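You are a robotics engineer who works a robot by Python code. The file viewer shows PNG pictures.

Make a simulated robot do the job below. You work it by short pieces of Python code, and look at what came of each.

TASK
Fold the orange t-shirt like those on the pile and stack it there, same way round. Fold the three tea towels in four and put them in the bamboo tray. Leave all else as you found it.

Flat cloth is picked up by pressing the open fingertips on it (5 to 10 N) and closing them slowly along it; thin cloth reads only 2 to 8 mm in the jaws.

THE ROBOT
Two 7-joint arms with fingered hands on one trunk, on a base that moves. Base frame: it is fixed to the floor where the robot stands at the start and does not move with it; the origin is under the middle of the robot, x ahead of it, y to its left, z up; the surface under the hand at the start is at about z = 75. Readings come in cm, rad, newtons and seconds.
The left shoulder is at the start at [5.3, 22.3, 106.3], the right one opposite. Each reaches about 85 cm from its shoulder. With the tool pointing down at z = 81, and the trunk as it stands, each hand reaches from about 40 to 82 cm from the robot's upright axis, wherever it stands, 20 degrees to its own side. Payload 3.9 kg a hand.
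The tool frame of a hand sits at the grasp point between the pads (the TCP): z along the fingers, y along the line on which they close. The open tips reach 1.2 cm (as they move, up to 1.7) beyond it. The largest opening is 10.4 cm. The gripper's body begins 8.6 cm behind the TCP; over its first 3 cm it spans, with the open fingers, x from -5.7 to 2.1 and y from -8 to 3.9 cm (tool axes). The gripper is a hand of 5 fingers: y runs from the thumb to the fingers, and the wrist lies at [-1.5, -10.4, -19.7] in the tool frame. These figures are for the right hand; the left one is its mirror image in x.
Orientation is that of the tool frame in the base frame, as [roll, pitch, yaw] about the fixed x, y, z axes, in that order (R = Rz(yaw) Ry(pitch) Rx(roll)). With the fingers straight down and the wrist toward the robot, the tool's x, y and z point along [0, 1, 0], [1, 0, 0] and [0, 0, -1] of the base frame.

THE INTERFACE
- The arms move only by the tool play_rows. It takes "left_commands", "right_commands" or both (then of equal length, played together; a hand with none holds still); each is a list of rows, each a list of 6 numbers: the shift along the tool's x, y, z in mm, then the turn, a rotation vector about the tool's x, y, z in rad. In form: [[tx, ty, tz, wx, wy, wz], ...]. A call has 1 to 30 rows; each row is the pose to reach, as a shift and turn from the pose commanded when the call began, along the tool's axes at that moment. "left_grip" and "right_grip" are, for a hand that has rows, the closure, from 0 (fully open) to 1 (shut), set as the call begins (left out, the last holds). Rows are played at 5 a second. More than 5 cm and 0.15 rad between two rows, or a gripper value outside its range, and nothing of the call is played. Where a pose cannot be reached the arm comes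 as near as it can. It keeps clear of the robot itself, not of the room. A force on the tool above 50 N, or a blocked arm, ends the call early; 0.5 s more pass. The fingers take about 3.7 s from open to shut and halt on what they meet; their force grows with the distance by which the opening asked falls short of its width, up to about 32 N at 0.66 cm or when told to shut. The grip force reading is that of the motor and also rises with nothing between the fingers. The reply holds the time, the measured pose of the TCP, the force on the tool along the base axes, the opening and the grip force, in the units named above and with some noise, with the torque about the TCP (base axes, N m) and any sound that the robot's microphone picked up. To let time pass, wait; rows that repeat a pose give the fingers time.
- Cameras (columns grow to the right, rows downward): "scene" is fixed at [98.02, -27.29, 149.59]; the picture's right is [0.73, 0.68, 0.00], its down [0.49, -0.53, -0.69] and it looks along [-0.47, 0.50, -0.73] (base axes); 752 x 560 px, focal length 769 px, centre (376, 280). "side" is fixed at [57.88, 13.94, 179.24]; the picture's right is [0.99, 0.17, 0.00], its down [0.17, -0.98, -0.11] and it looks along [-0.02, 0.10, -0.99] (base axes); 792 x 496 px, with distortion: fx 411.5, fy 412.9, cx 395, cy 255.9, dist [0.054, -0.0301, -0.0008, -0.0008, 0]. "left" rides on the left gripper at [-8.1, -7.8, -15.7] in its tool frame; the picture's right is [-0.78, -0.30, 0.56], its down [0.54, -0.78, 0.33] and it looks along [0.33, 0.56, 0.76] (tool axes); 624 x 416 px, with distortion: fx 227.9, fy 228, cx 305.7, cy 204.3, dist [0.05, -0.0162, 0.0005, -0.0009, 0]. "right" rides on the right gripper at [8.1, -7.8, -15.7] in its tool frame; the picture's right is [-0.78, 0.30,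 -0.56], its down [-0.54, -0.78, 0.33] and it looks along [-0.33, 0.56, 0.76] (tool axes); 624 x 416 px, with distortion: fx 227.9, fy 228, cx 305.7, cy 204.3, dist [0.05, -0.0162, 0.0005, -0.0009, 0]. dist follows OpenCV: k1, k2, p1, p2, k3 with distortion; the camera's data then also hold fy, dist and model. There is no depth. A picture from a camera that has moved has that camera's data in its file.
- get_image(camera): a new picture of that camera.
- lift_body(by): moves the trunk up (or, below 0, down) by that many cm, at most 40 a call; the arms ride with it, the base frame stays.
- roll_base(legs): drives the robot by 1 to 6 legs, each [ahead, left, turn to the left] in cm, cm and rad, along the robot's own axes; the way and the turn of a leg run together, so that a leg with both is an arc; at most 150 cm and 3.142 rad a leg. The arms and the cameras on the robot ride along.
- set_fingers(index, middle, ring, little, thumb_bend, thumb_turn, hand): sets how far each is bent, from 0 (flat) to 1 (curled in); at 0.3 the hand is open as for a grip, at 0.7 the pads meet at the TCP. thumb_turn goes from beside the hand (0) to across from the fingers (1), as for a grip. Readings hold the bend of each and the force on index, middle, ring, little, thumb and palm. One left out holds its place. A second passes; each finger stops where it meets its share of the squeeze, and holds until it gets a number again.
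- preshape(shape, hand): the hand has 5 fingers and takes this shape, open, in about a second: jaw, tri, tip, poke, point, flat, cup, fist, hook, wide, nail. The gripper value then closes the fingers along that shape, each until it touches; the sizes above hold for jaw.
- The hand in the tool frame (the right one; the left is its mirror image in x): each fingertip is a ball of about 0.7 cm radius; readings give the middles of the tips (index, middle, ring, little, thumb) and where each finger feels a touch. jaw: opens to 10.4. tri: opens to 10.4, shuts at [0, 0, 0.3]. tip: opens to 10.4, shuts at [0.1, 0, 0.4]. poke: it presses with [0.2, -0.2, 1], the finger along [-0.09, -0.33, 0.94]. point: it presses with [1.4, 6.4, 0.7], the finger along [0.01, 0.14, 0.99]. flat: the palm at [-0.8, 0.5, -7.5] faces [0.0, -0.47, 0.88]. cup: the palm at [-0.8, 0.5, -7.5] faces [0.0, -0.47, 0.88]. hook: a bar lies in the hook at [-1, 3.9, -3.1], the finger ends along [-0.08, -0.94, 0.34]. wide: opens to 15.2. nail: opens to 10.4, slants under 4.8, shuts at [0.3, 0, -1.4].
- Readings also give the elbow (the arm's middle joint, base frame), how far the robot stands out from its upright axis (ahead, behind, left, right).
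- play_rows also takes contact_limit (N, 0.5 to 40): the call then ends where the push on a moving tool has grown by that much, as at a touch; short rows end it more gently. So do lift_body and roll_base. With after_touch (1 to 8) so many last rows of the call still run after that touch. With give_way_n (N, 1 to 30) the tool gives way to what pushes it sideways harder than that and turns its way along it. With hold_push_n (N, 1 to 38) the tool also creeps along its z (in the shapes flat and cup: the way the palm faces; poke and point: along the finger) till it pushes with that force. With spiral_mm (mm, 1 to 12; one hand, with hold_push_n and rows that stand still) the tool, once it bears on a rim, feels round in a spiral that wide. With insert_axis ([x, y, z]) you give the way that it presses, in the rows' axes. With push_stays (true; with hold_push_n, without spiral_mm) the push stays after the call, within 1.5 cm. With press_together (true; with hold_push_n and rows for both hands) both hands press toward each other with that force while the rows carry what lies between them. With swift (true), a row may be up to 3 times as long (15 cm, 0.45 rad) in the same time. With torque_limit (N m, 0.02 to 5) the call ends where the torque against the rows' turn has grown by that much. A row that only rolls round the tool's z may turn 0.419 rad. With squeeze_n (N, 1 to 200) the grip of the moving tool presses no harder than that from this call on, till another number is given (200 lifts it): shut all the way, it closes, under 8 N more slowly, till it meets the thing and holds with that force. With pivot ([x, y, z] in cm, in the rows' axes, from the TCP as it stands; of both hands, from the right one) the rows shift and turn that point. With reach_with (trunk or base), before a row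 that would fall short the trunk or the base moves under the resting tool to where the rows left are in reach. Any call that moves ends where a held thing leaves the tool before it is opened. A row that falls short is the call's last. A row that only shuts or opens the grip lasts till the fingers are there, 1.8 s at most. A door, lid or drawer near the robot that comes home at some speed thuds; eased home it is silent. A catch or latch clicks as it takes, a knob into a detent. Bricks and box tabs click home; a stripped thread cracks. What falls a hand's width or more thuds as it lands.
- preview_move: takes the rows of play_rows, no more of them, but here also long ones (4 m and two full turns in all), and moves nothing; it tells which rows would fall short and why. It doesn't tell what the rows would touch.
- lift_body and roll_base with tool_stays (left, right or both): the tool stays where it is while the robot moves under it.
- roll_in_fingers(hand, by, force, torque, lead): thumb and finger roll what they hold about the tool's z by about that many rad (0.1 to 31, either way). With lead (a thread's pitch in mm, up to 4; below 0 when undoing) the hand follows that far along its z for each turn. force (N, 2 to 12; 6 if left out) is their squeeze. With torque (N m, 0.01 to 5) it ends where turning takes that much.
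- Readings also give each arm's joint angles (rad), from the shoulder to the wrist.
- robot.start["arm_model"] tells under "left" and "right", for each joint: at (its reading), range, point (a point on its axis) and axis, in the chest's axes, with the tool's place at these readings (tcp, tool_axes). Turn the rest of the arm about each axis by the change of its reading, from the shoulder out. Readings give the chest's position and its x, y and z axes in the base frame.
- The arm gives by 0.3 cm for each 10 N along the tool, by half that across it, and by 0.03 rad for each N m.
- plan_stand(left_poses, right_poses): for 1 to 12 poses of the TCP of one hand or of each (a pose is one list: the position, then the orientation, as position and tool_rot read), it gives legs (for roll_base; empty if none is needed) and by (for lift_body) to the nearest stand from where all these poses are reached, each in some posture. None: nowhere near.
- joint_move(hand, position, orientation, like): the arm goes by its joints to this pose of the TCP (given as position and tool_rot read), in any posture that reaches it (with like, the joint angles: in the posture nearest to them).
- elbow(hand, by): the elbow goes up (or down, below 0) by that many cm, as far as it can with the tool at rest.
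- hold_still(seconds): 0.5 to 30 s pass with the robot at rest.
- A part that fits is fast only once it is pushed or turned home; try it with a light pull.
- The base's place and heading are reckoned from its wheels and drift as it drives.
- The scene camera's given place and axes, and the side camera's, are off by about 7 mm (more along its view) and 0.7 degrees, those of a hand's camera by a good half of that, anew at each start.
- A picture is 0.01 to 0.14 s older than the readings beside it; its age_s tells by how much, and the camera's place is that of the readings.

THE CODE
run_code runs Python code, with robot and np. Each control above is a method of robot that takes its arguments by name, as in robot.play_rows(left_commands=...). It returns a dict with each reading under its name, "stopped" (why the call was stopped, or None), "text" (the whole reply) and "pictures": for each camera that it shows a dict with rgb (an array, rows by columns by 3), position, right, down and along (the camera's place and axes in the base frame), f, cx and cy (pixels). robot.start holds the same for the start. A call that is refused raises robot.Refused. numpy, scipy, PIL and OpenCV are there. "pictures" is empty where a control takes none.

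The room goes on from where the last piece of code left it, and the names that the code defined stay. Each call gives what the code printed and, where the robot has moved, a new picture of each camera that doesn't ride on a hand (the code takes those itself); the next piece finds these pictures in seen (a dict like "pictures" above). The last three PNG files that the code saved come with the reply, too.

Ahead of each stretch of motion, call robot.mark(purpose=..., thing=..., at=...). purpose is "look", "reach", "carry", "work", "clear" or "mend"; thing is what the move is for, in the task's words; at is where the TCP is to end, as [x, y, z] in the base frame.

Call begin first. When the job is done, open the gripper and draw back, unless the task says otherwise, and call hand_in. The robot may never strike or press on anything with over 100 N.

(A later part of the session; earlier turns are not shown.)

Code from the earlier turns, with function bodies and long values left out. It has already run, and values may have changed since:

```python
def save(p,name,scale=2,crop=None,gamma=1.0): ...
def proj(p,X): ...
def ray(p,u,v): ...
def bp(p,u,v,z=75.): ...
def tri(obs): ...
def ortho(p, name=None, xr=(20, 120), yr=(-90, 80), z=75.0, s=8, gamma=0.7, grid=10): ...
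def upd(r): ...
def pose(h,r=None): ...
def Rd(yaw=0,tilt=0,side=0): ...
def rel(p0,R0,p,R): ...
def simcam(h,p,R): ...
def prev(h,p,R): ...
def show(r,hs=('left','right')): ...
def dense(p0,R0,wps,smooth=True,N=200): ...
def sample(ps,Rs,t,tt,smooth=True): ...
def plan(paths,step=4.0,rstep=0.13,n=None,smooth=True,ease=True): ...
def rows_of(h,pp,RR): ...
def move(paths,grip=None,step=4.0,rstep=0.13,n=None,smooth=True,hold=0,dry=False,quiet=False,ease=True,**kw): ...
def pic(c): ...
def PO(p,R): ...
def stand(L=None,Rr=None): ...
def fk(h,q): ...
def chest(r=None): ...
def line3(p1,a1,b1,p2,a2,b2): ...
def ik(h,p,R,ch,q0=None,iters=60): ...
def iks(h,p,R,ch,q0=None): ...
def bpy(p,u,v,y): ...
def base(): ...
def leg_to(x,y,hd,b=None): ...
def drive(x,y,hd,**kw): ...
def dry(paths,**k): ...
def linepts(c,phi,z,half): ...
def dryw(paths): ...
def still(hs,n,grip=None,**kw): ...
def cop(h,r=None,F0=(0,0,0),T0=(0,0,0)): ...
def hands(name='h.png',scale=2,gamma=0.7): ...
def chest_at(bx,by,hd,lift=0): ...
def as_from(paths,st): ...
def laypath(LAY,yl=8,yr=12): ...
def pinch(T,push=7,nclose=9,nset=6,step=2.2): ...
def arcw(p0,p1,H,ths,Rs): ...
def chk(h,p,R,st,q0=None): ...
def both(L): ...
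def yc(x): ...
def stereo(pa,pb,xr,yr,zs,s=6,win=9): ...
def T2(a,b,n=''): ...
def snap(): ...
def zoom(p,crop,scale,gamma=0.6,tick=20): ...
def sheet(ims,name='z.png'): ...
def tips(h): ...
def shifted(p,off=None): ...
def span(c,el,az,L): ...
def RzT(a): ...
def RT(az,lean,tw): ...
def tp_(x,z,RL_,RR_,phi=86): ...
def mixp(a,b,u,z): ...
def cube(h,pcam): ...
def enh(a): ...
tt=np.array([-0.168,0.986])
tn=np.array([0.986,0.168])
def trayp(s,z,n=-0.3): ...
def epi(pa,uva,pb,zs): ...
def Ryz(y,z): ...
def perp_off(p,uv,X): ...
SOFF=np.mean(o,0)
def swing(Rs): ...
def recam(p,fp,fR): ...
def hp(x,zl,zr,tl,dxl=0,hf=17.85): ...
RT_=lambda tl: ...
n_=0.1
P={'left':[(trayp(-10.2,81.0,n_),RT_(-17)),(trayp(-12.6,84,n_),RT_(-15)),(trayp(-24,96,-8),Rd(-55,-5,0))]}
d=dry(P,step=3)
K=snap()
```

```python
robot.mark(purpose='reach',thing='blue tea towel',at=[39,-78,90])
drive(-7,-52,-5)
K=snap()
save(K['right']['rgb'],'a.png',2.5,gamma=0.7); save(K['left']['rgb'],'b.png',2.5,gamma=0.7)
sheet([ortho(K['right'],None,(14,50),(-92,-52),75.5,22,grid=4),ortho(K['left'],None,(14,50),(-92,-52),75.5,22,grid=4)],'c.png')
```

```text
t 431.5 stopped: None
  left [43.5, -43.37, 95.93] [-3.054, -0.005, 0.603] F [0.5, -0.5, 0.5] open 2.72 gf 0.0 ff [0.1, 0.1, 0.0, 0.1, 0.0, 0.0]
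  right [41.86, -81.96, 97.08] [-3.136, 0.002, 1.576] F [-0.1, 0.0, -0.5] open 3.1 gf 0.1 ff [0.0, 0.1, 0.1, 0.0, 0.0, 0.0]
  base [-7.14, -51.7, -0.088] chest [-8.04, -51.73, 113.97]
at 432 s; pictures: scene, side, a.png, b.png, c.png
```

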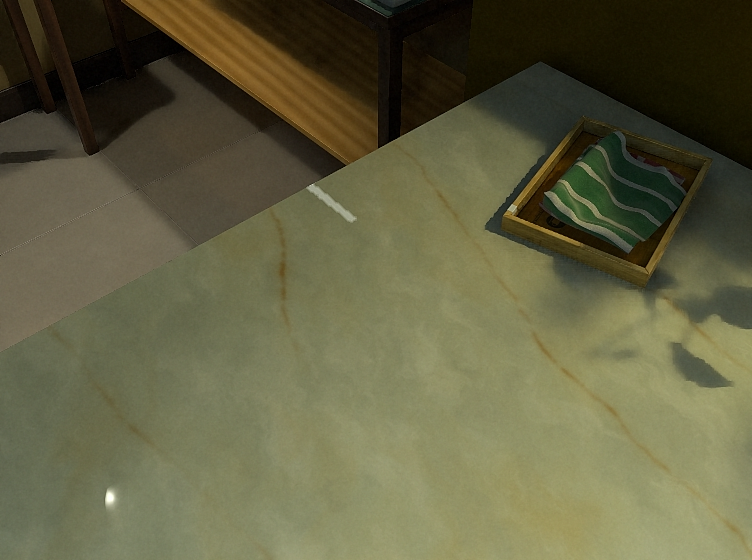

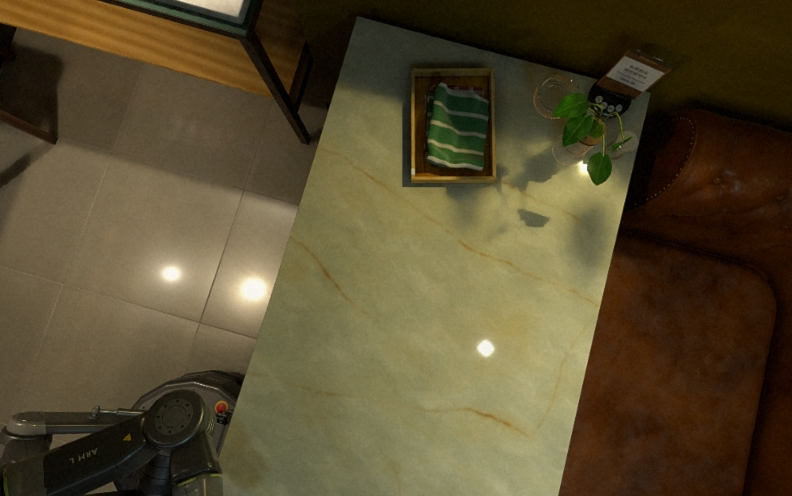

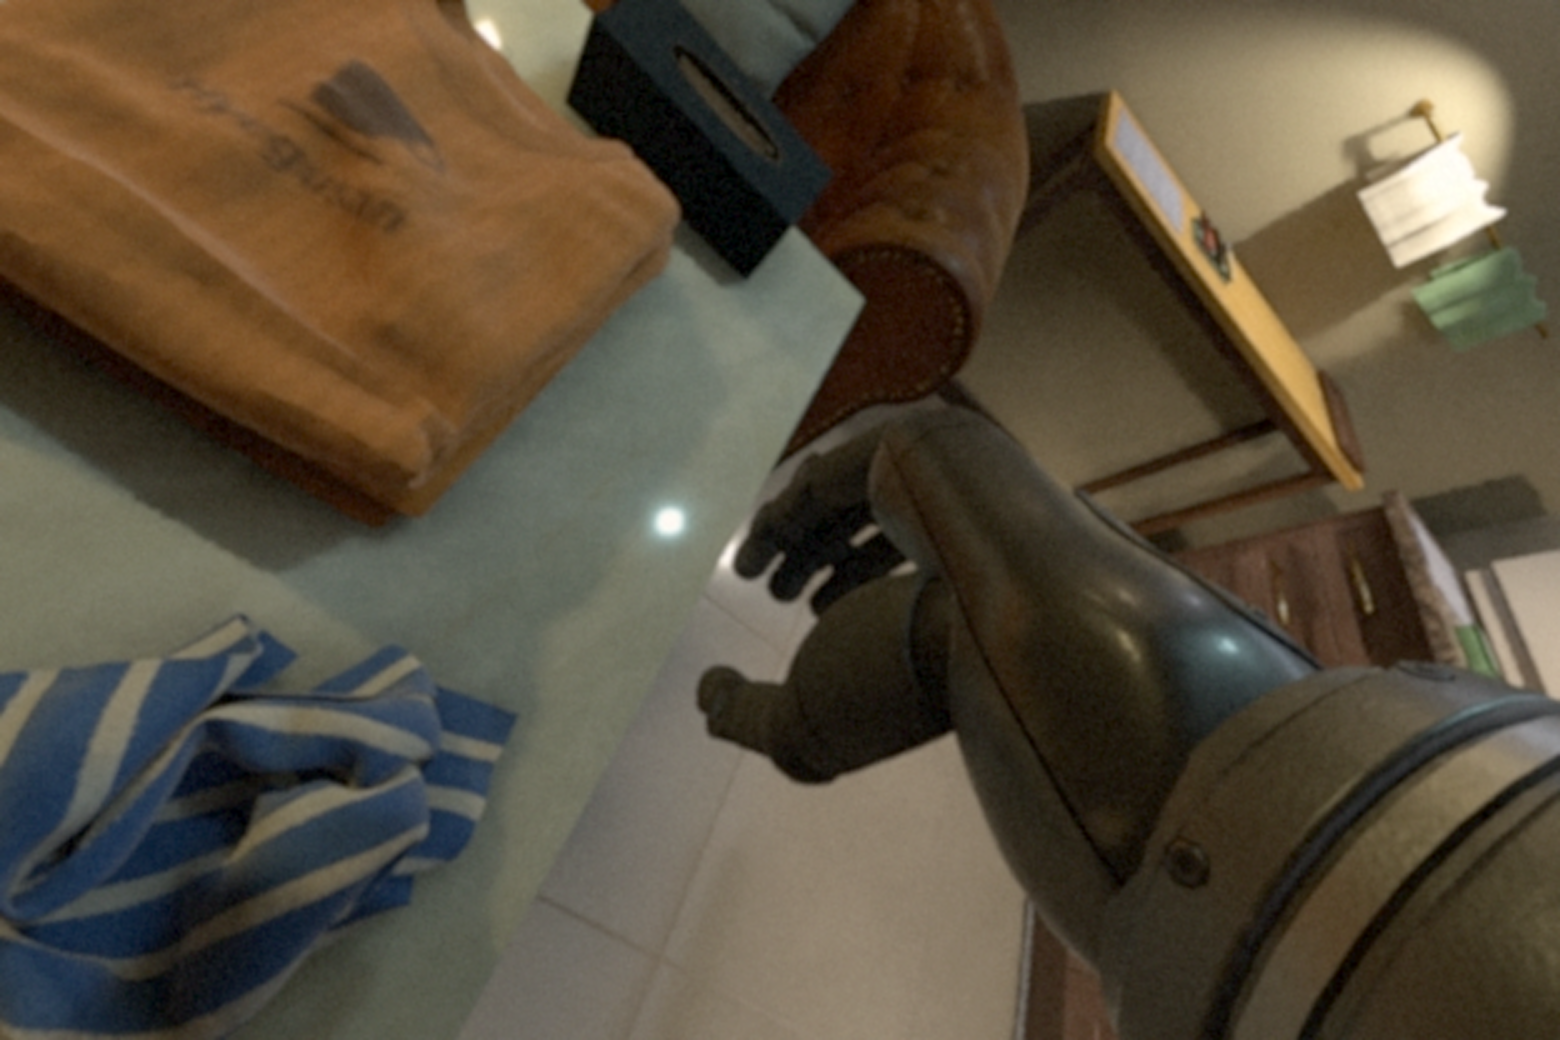

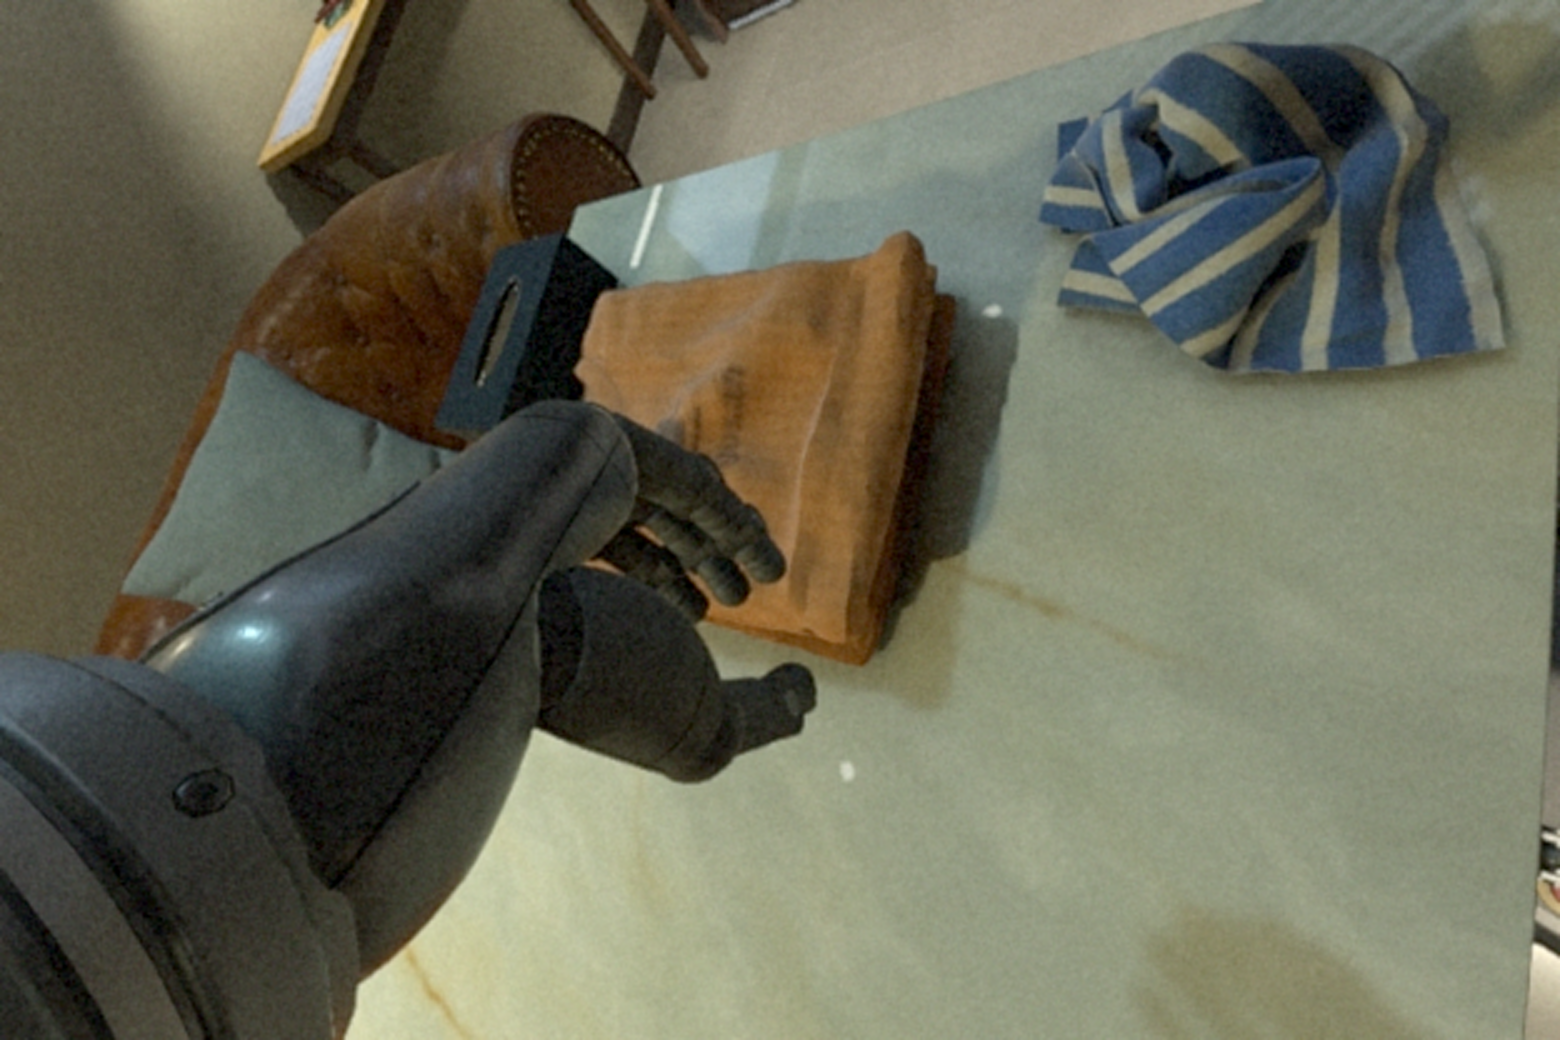

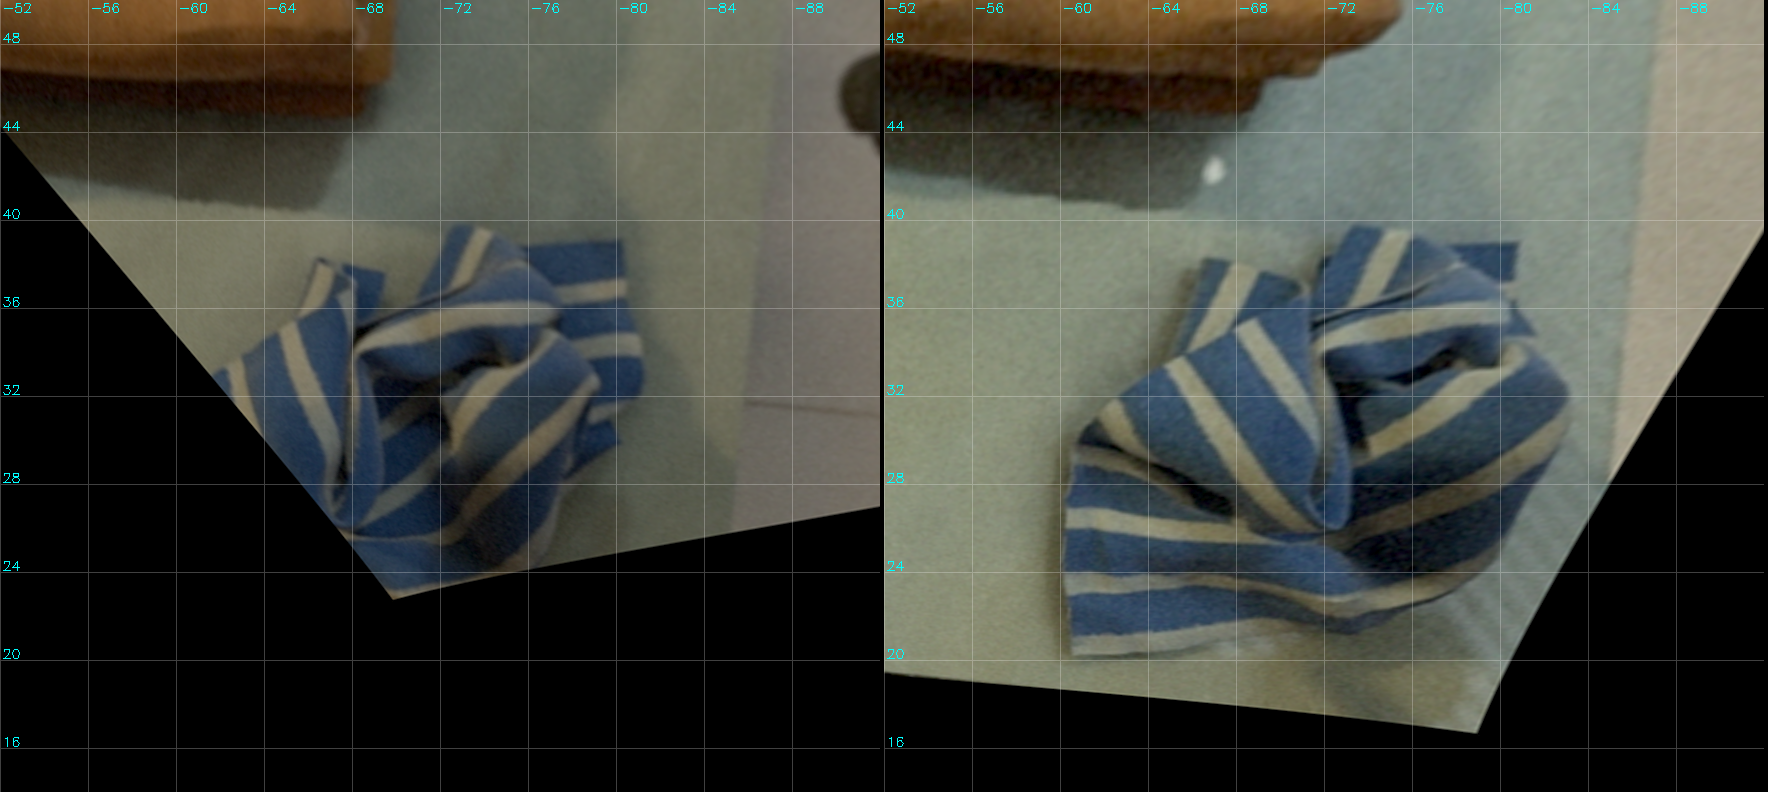

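```python
def avg(c,n=6):
    ps=[pic(c) for _ in range(n)]; q=dict(ps[-1]); q['rgb']=np.mean([p['rgb'].astype(float) for p in ps],0).round().astype(np.uint8); return q
KL,KR=avg('left'),avg('right')
sheet([zoom(KL,(405,5,615,160),8,gamma=0.6,tick=10)],'a.png')
sheet([zoom(KR,(0,235,220,416),7,gamma=0.55,tick=10)],'b.png')
```

```text
at 432 s; pictures: a.png, b.png
```

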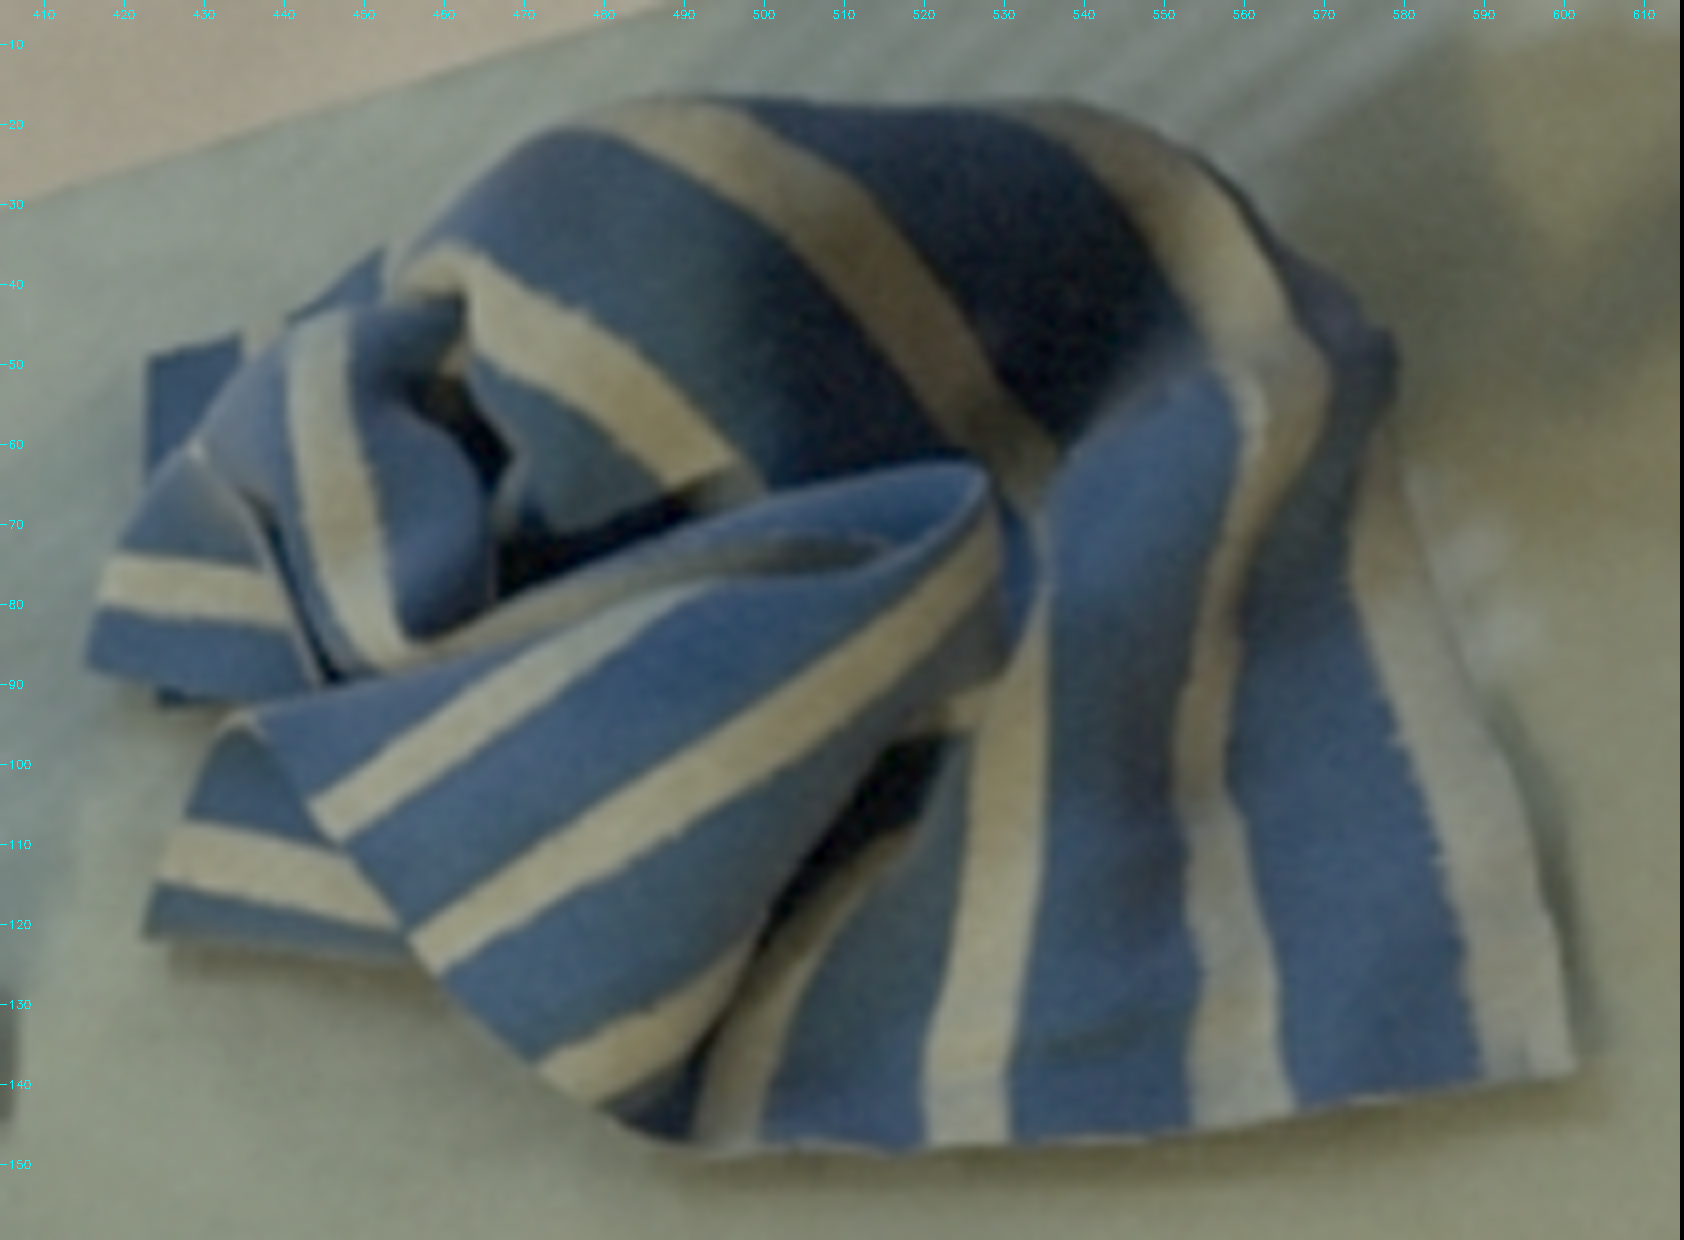

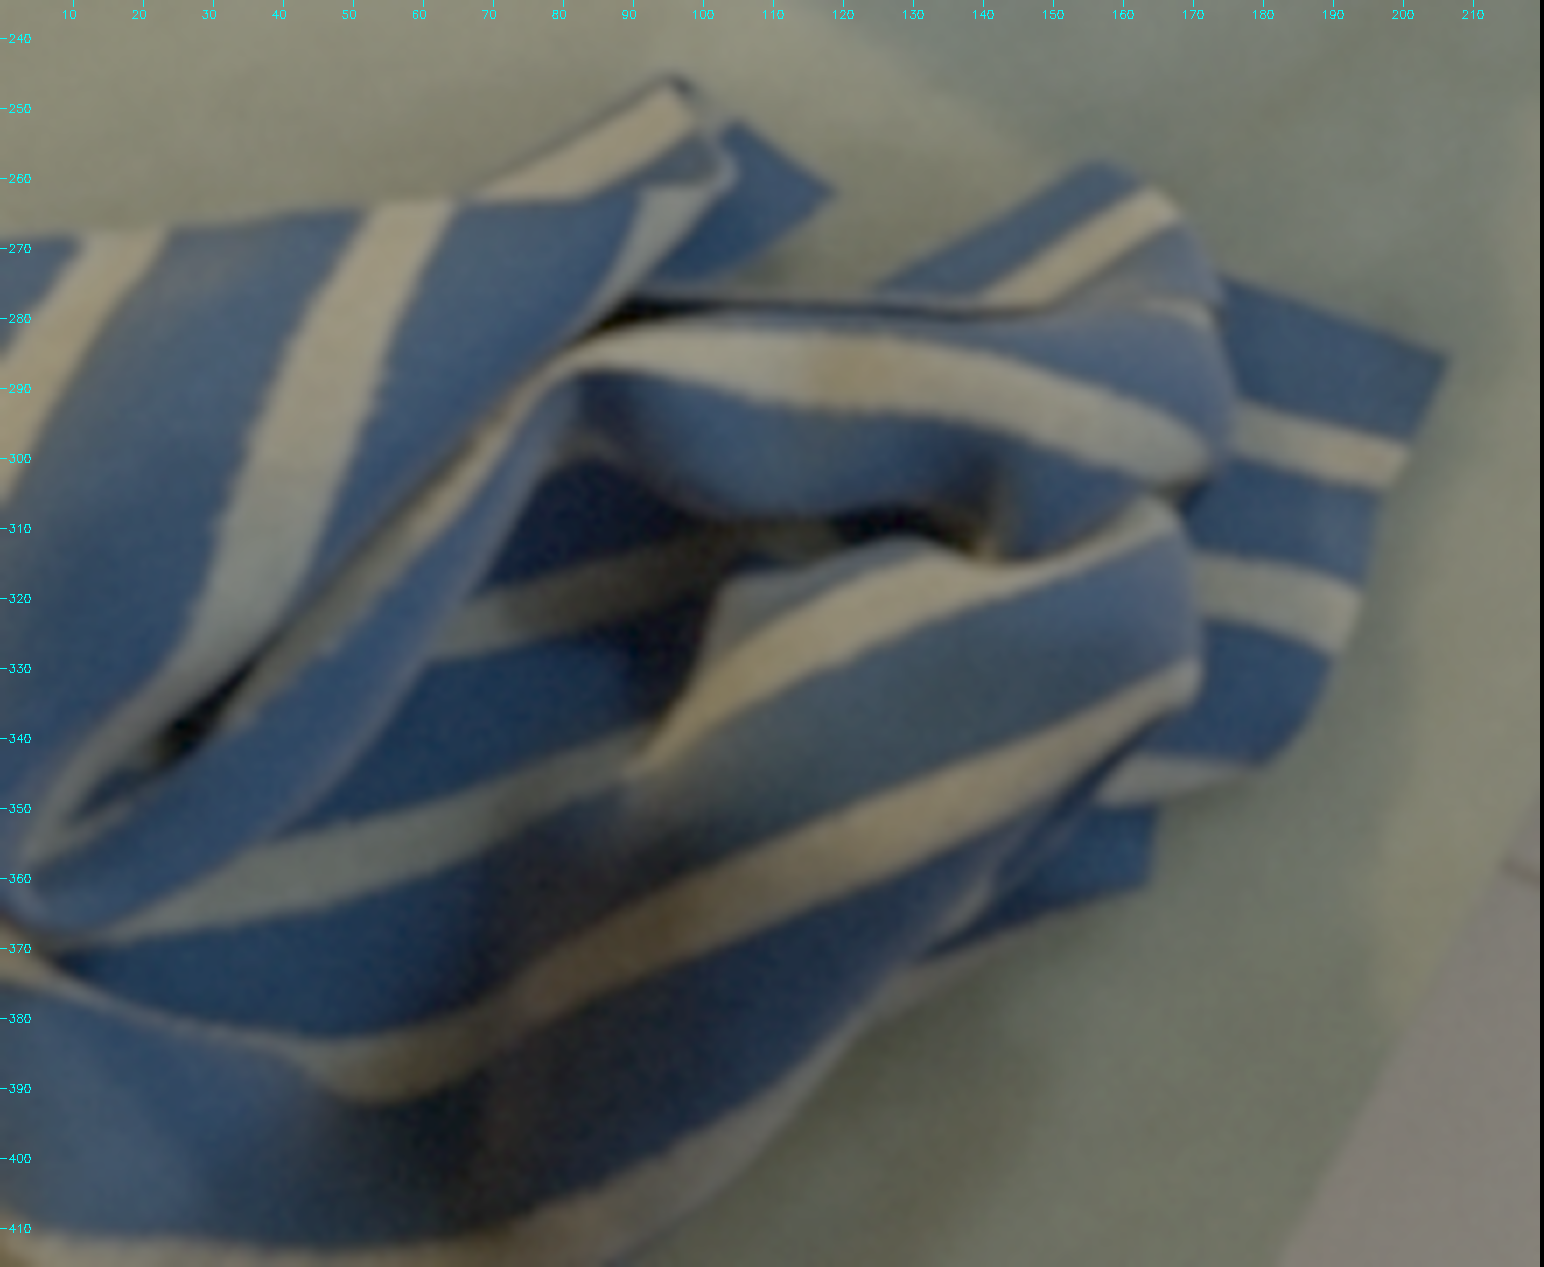

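```python
P2=T2((KL,422.5,49),(KR,206.5,285.5),'P2')
T2((KL,437.5,45),(KR,199,301),'stripe1 end')
T2((KL,415,88),(KR,156,257),'fold tip')
T2((KL,417,77),(KR,166,263),'fold stripe')
T2((KL,429,60),(KR,172,280),'heap a')
T2((KL,444,44),(KR,171,301),'heap b')
T2((KL,455,39),(KR,165,307),'heap c')
T2((KL,480,19),(KR,170,332),'heap d')
T2((KL,435,94),(KR,98,262),'loop top')
T2((KL,526,63),(KR,3,365),'ridge')
for z in (75.2,75.6,76.2): print(z,bp(KL,601.5,138,z).round(1),bp(KL,559,143,z).round(1),bp(KL,592,98,z).round(1),bp(KR,206.5,285.5,z).round(1),bp(KR,192,324,z).round(1),bp(KR,163,361,z).round(1))
for st in [(-7,-52,-5,7),(-12,-56,-5,7),(-15,-60,-5,7),(-15,-66,-5,7)]:
    print(st,chk('left',[23.4,-63.7,76.3],Rd(-45,0,0),st),chk('right',[35.3,-78.8,76.3],Rd(-3,0,0),st))
```

```text
P2 [ 39.  -80.1  76.3] [array([-0.1,  0.1]), array([-0.1,  0.1])]
stripe1 end [ 36.9 -80.3  75.8] [array([-0.6,  0.2]), array([-0.4,  0.7])]
fold tip [ 39.6 -72.6  76.4] [array([-0. ,  0.1]), array([-0.1,  0. ])]
fold stripe [ 39.3 -74.   77.1] [array([-0.1,  0.1]), array([-0.1,  0.1])]
heap a [ 37.7 -75.7  78. ] [array([-0.6,  0.2]), array([-0.4,  0.6])]
heap b [ 35.6 -76.9  78.9] [array([-0.1,  0.1]), array([-0.1,  0.1])]
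heap c [ 34.5 -76.7  79.4] [array([-2.6,  0.9]), array([-1.9,  2.9])]
heap d [ 32.1 -78.5  79.5] [array([-6.7,  2.5]), array([-4.6,  7.5])]
loop top [ 36.4 -68.4  79.1] [array([-0.5,  0.1]), array([-0.5,  0.5])]
ridge [ 27.2 -68.4  80.9] [array([-1. ,  0.4]), array([-1. ,  1.1])]
75.2 [ 20.1 -60.7  75.2] [ 23.5 -60.6  75.2] [ 20.5 -66.   75.2] [ 39.1 -80.3  75.2] [ 34.3 -81.1  75.2] [ 29.9 -80.2  75.2]
75.6 [ 20.3 -60.5  75.6] [ 23.6 -60.4  75.6] [ 20.6 -65.8  75.6] [ 39.1 -80.2  75.6] [ 34.3 -81.   75.6] [ 29.9 -80.1  75.6]
76.2 [ 20.5 -60.3  76.2] [ 23.7 -60.1  76.2] [ 20.8 -65.4  76.2] [ 39.  -80.1  76.2] [ 34.3 -80.9  76.2] [ 30.  -80.   76.2]
(-7, -52, -5, 7) l e0.0 m0.45(j4) el[ 15. -27.  85.] r e0.0 m0.43(j4) el[  1. -99.  92.]
(-12, -56, -5, 7) l e0.0 m0.47(j4) el[ 11. -27.  87.] r e0.0 m0.59(j4) el[  2. -99.  91.]
(-15, -60, -5, 7) l e0.0 m0.47(j4) el[  8. -28.  88.] r e0.0 m0.65(j6) el[  2. -99.  90.]
(-15, -66, -5, 7) l e0.0 m0.37(j4) el[  5. -28.  89.] r e0.0 m0.58(j6) el[   4. -101.   89.]
at 432 s; pictures: none, as the robot has not moved
```

```python
RLb=Rd(-25,0,0); RRb=Rd(5,0,0)
pL=np.array([24.0,-63.1]); pR=np.array([35.3,-78.8])
P={'left':[(np.array([30,-56,89.]),Rd(-35,-2,0)),(np.r_[pL+[0.3,0.6],81.5],RLb)],'right':[(np.array([37.5,-82,89.]),Rd(3,0,0)),(np.r_[pR+[0.2,-1.9],81.5],RRb)]}
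P2_={'left':P['left']+[(np.r_[pL,76.3],RLb)],'right':P['right']+[(np.r_[pR,76.3],RRb)]}
d=dry(P2_); print(d)
if 'every' in d:
    robot.mark(purpose='reach',thing='blue tea towel, two opposite corners',at=[*pR,76.3])
    r=move(P,grip={'left':0.6,'right':0.6},step=3.2)
    KL,KR=avg('left',4),avg('right',4)
    sheet([zoom(KL,(200,130,460,380),3.5),zoom(KR,(120,130,400,380),3.5)],'a.png')
    sheet([ortho(KL,None,(16,34),(-72,-56),75.4,45,grid=2),ortho(KR,None,(26,44),(-88,-70),75.8,45,grid=2)],'b.png')
```

```text
[12] every row is in reach
t 434.9 stopped: None
  left [24.26, -62.58, 81.51] [-3.138, 0.0, 1.133] F [0.7, -0.4, 0.4] open 3.99 gf 0.0 ff [0.1, 0.1, 0.0, 0.0, 0.1, 0.1]
  right [35.42, -80.84, 81.49] [3.142, -0.003, 1.656] F [-0.3, -0.1, -0.5] open 4.18 gf 0.0 ff [0.1, 0.0, 0.0, 0.0, 0.0, 0.0]
at 435 s; pictures: scene, side, a.png, b.png
```

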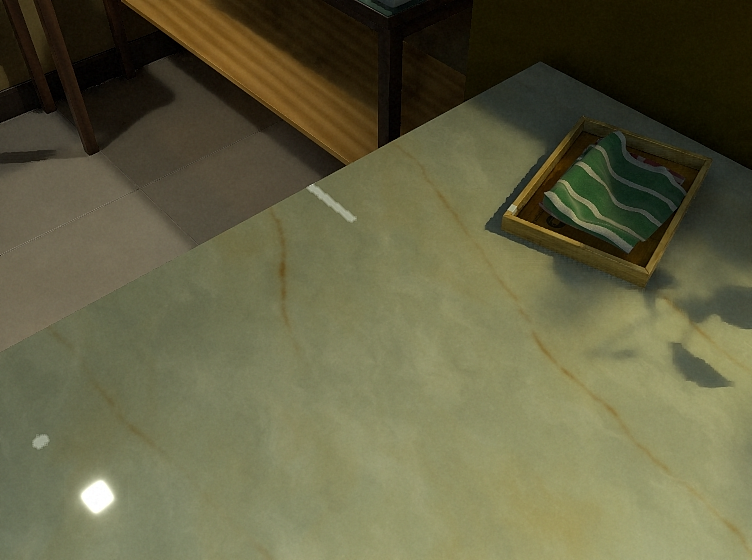

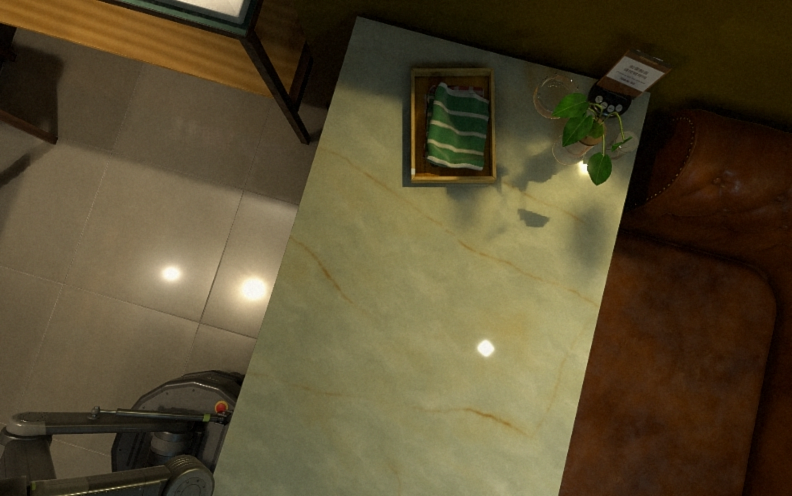

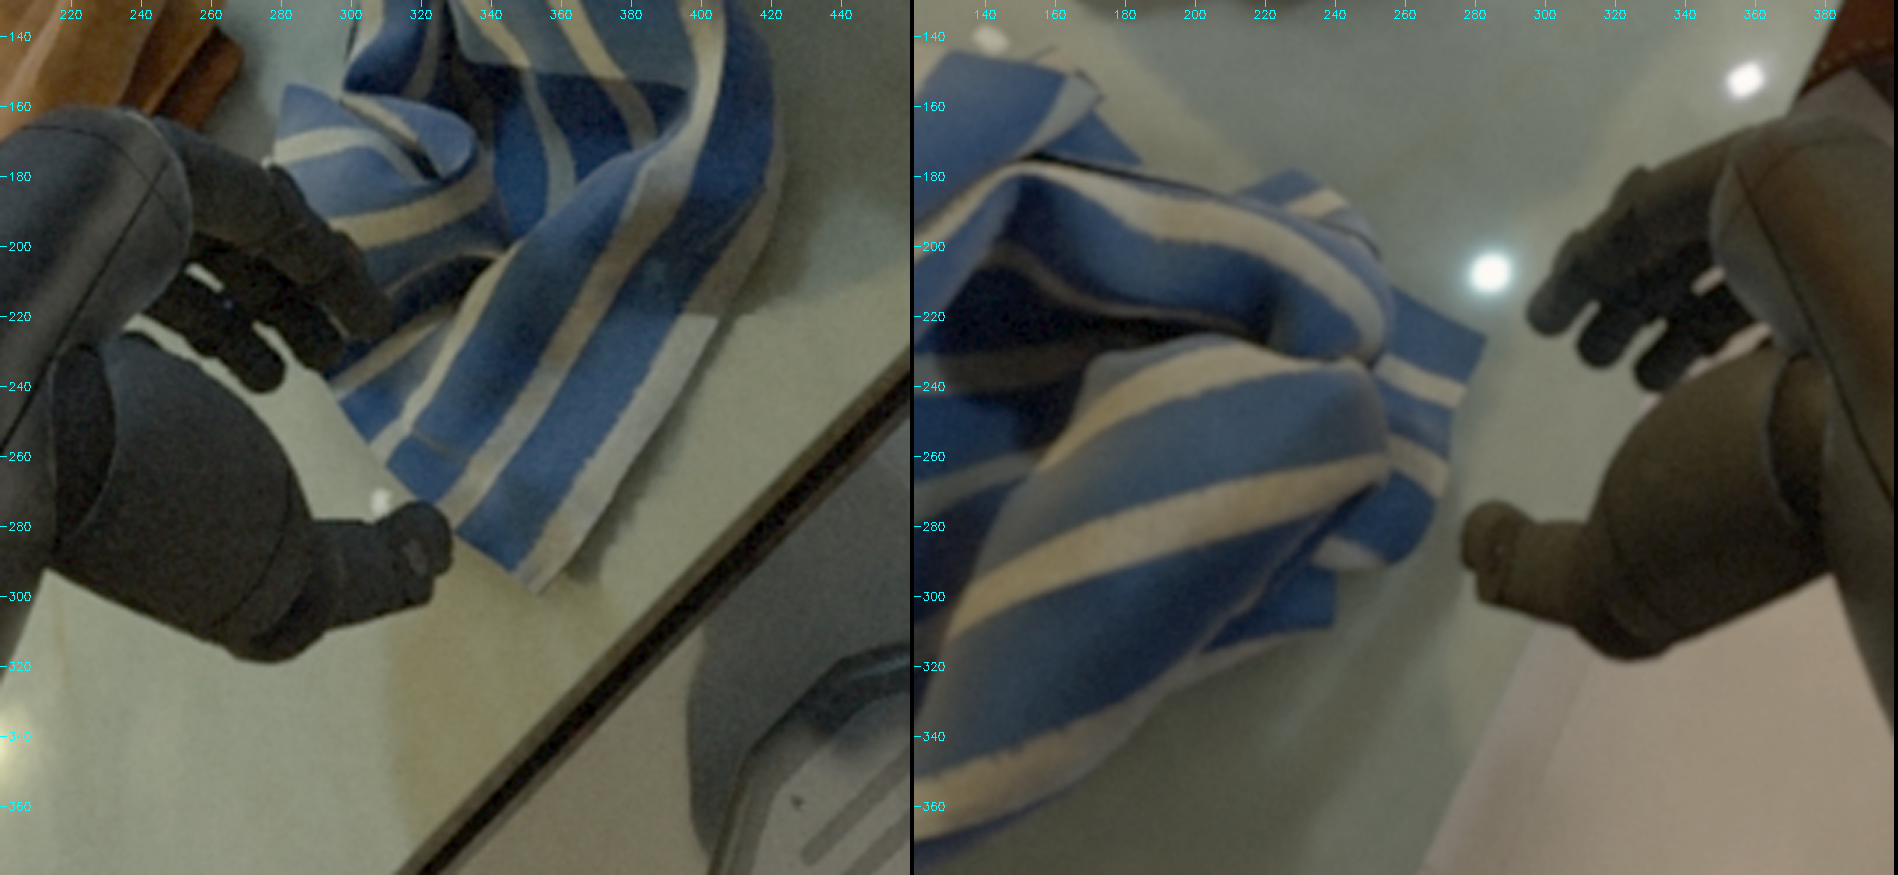

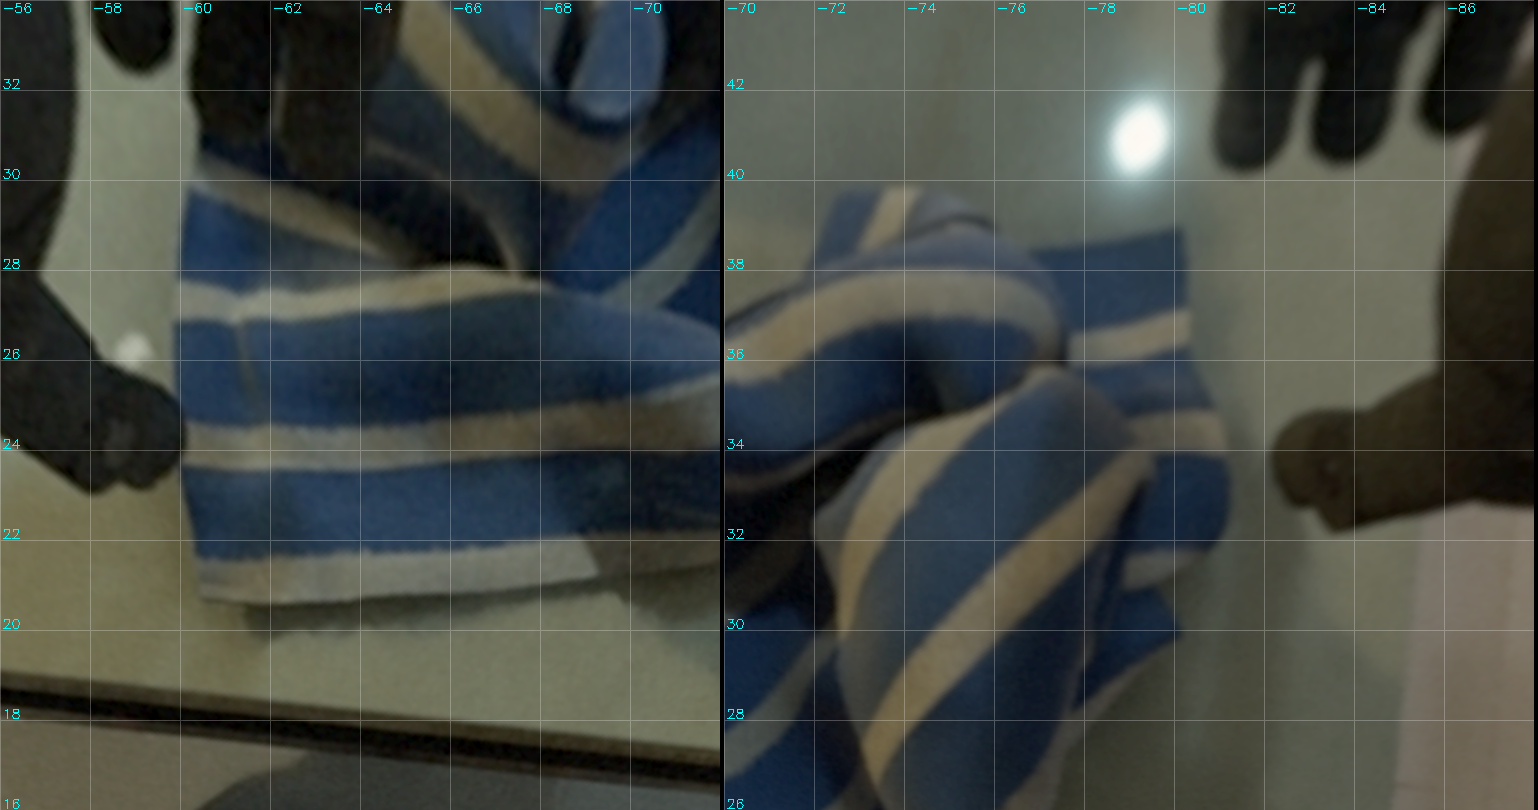

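```python
def press(T,push=8,step=2.2):
    r=move({h:[T[h]] for h in T},step=step,quiet=True); hs=list(T)
    if r['stopped']: show(r); return None
    Z0={h:(np.array(r[h+'_ft_force']),np.array(r[h+'_ft_torque'])) for h in hs}
    r=still(hs,5,hold_push_n=push)
    cs={h:cop(h,r,*Z0[h]) for h in hs}; print('cop',cs)
    return cs
def shut(hs,cs=None,push=8,n=10):
    a={}
    for h in hs:
        w=0.0
        if cs is not None and abs(cs[h][1])>1.6: w=-0.012*np.sign(cs[h][1])
        a[h+'_commands']=[[0,0,0,w,0,0]]*n; a[h+'_grip']=1
    r=upd(robot.play_rows(**a,hold_push_n=push)); show(r,hs)
    for h in hs: print(h,r[h+'_fingertips'],r[h+'_bend'])
    return r
pL=np.array([24.2,-63.0]); pR=np.array([35.2,-79.0])
cs=press({'left':(np.r_[pL,77.4],RLb),'right':(np.r_[pR,77.5],RRb)})
KL,KR=avg('left',2),avg('right',2)
sheet([zoom(KL,(220,150,440,350),4),zoom(KR,(160,150,390,350),4)],'a.png')
```

```text
t 437.2 stopped: None
  left [24.21, -63.05, 76.25] [3.135, 0.004, 1.133] F [1.2, 0.2, 10.5] open 4.07 gf 0.0 ff [0.0, 0.0, 0.1, 0.0, 0.7, 0.0]
  right [35.17, -78.88, 76.36] [3.142, -0.003, 1.658] F [-0.5, -0.5, 7.5] open 4.26 gf 0.0 ff [0.0, 0.0, 0.0, 0.1, 0.0, 0.0]
cop {'left': array([-0.2, -1.4, -0. ]), 'right': array([-0.5, -3. , -0. ])}
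at 437 s; pictures: scene, side, a.png
```

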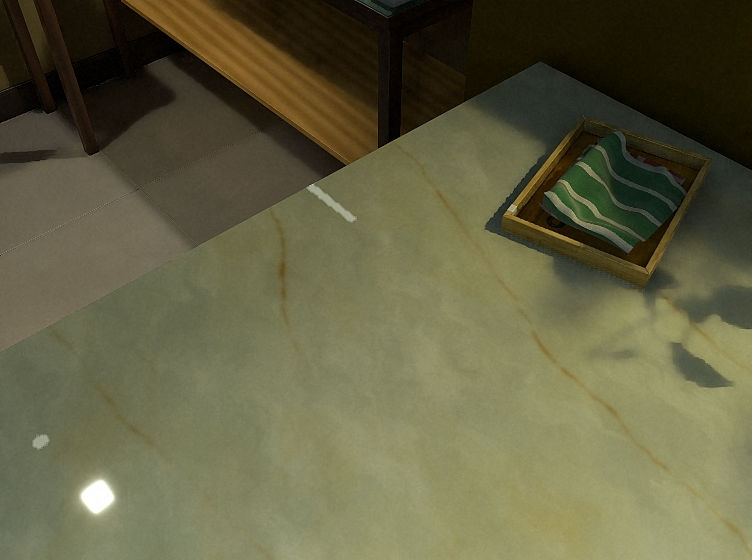

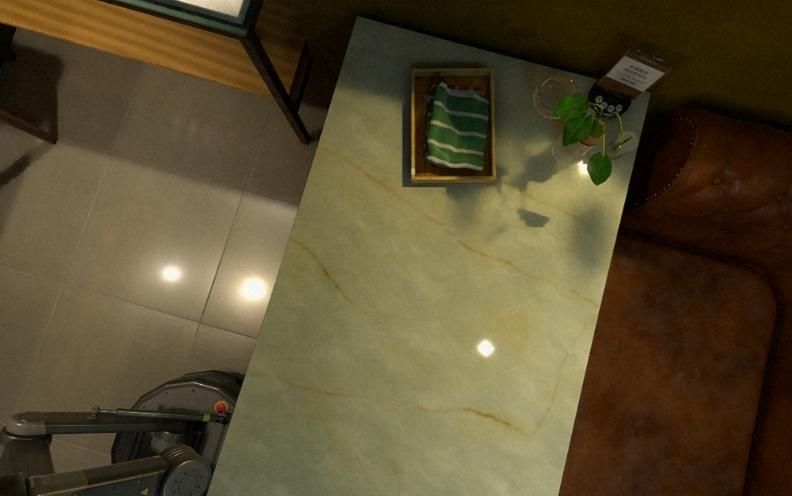

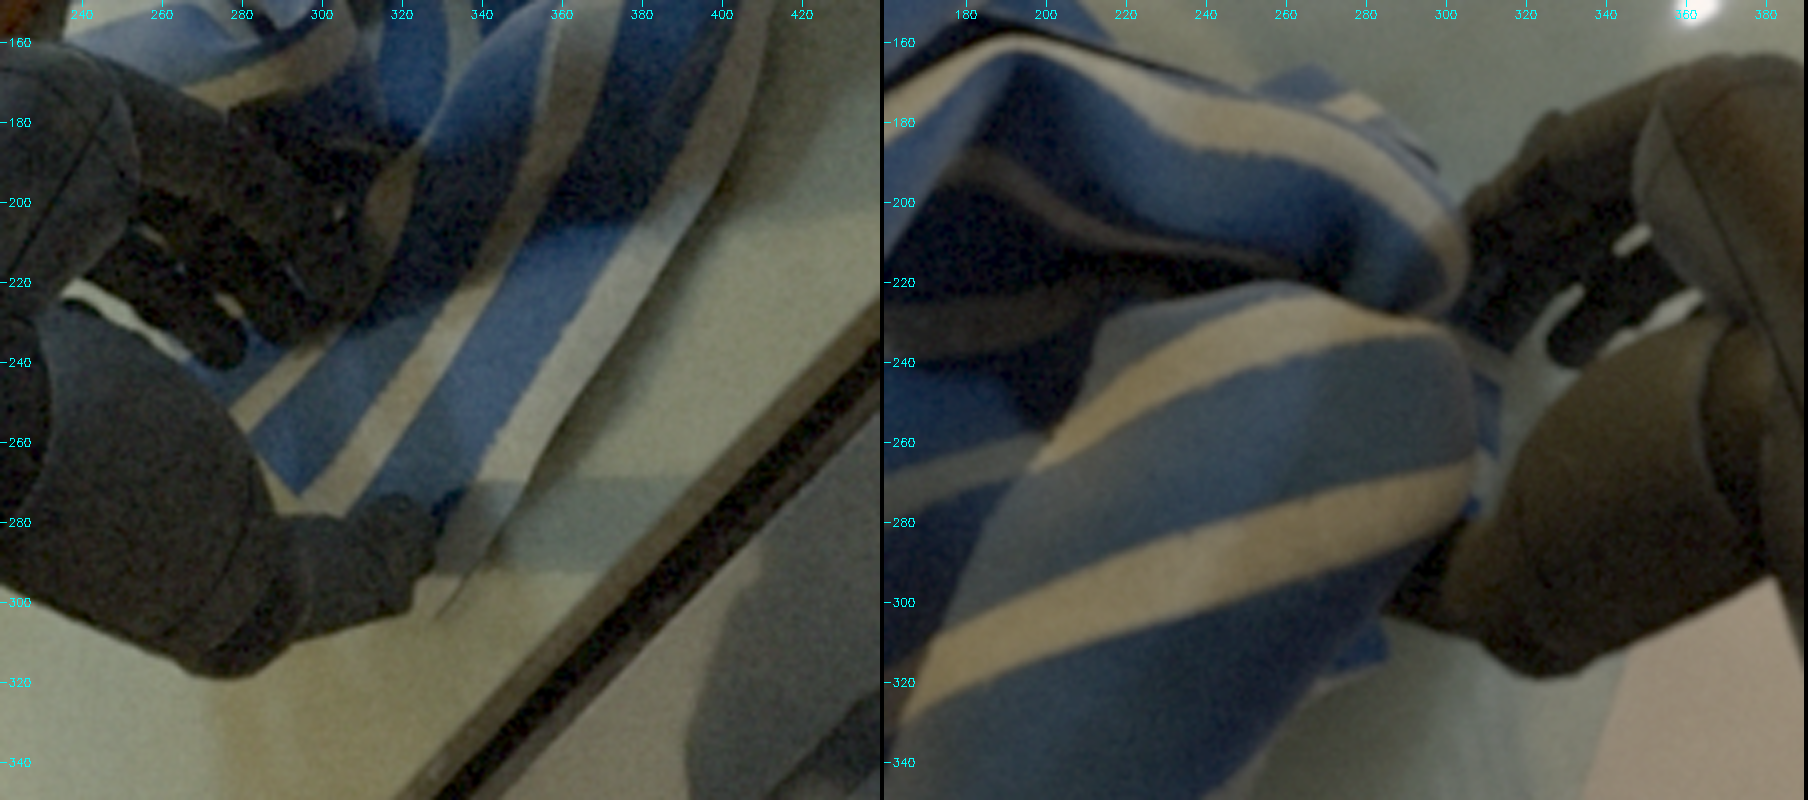

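```python
r=upd(robot.play_rows(left_commands=[[0,0,0,0.005,0,0]]*11,right_commands=[[0,0,0,0.019,0,0]]*11,left_grip=1,right_grip=1,hold_push_n=8)); show(r)
for h in ('left','right'): print(h,r[h+'_fingertips'],r[h+'_bend'])
KL,KR=avg('left',2),avg('right',2)
sheet([zoom(KL,(220,130,460,350),3.8),zoom(KR,(150,130,390,350),3.8)],'a.png')
```

```text
t 440.0 stopped: None
  left [24.22, -63.0, 76.34] [3.14, -0.002, 1.133] F [0.4, 0.9, 8.3] open 0.0 gf 32.0 ff [0.0, 0.0, 0.1, 0.1, 0.0, 0.1]
  right [35.19, -78.92, 76.32] [-3.126, 0.002, 1.658] F [-1.1, -0.8, 6.3] open 0.0 gf 31.6 ff [0.0, 0.0, 0.0, 0.1, 0.1, 0.0]
left [[-0.8, 0.67, 0.5], [1.05, 0.49, 0.52], [2.67, -0.01, 0.18], [4.3, 0.16, -1.22], [0.01, -0.79, 0.31]] [0.68, 0.71, 0.72, 0.72, 0.7, 1.0]
right [[0.63, 0.18, 0.28], [-1.13, -0.2, 0.25], [-2.71, -0.02, -0.05], [-4.32, 0.21, -1.26], [0.05, -1.21, 0.28]] [0.71, 0.72, 0.72, 0.72, 0.66, 1.0]
at 440 s; pictures: scene, side, a.png
```

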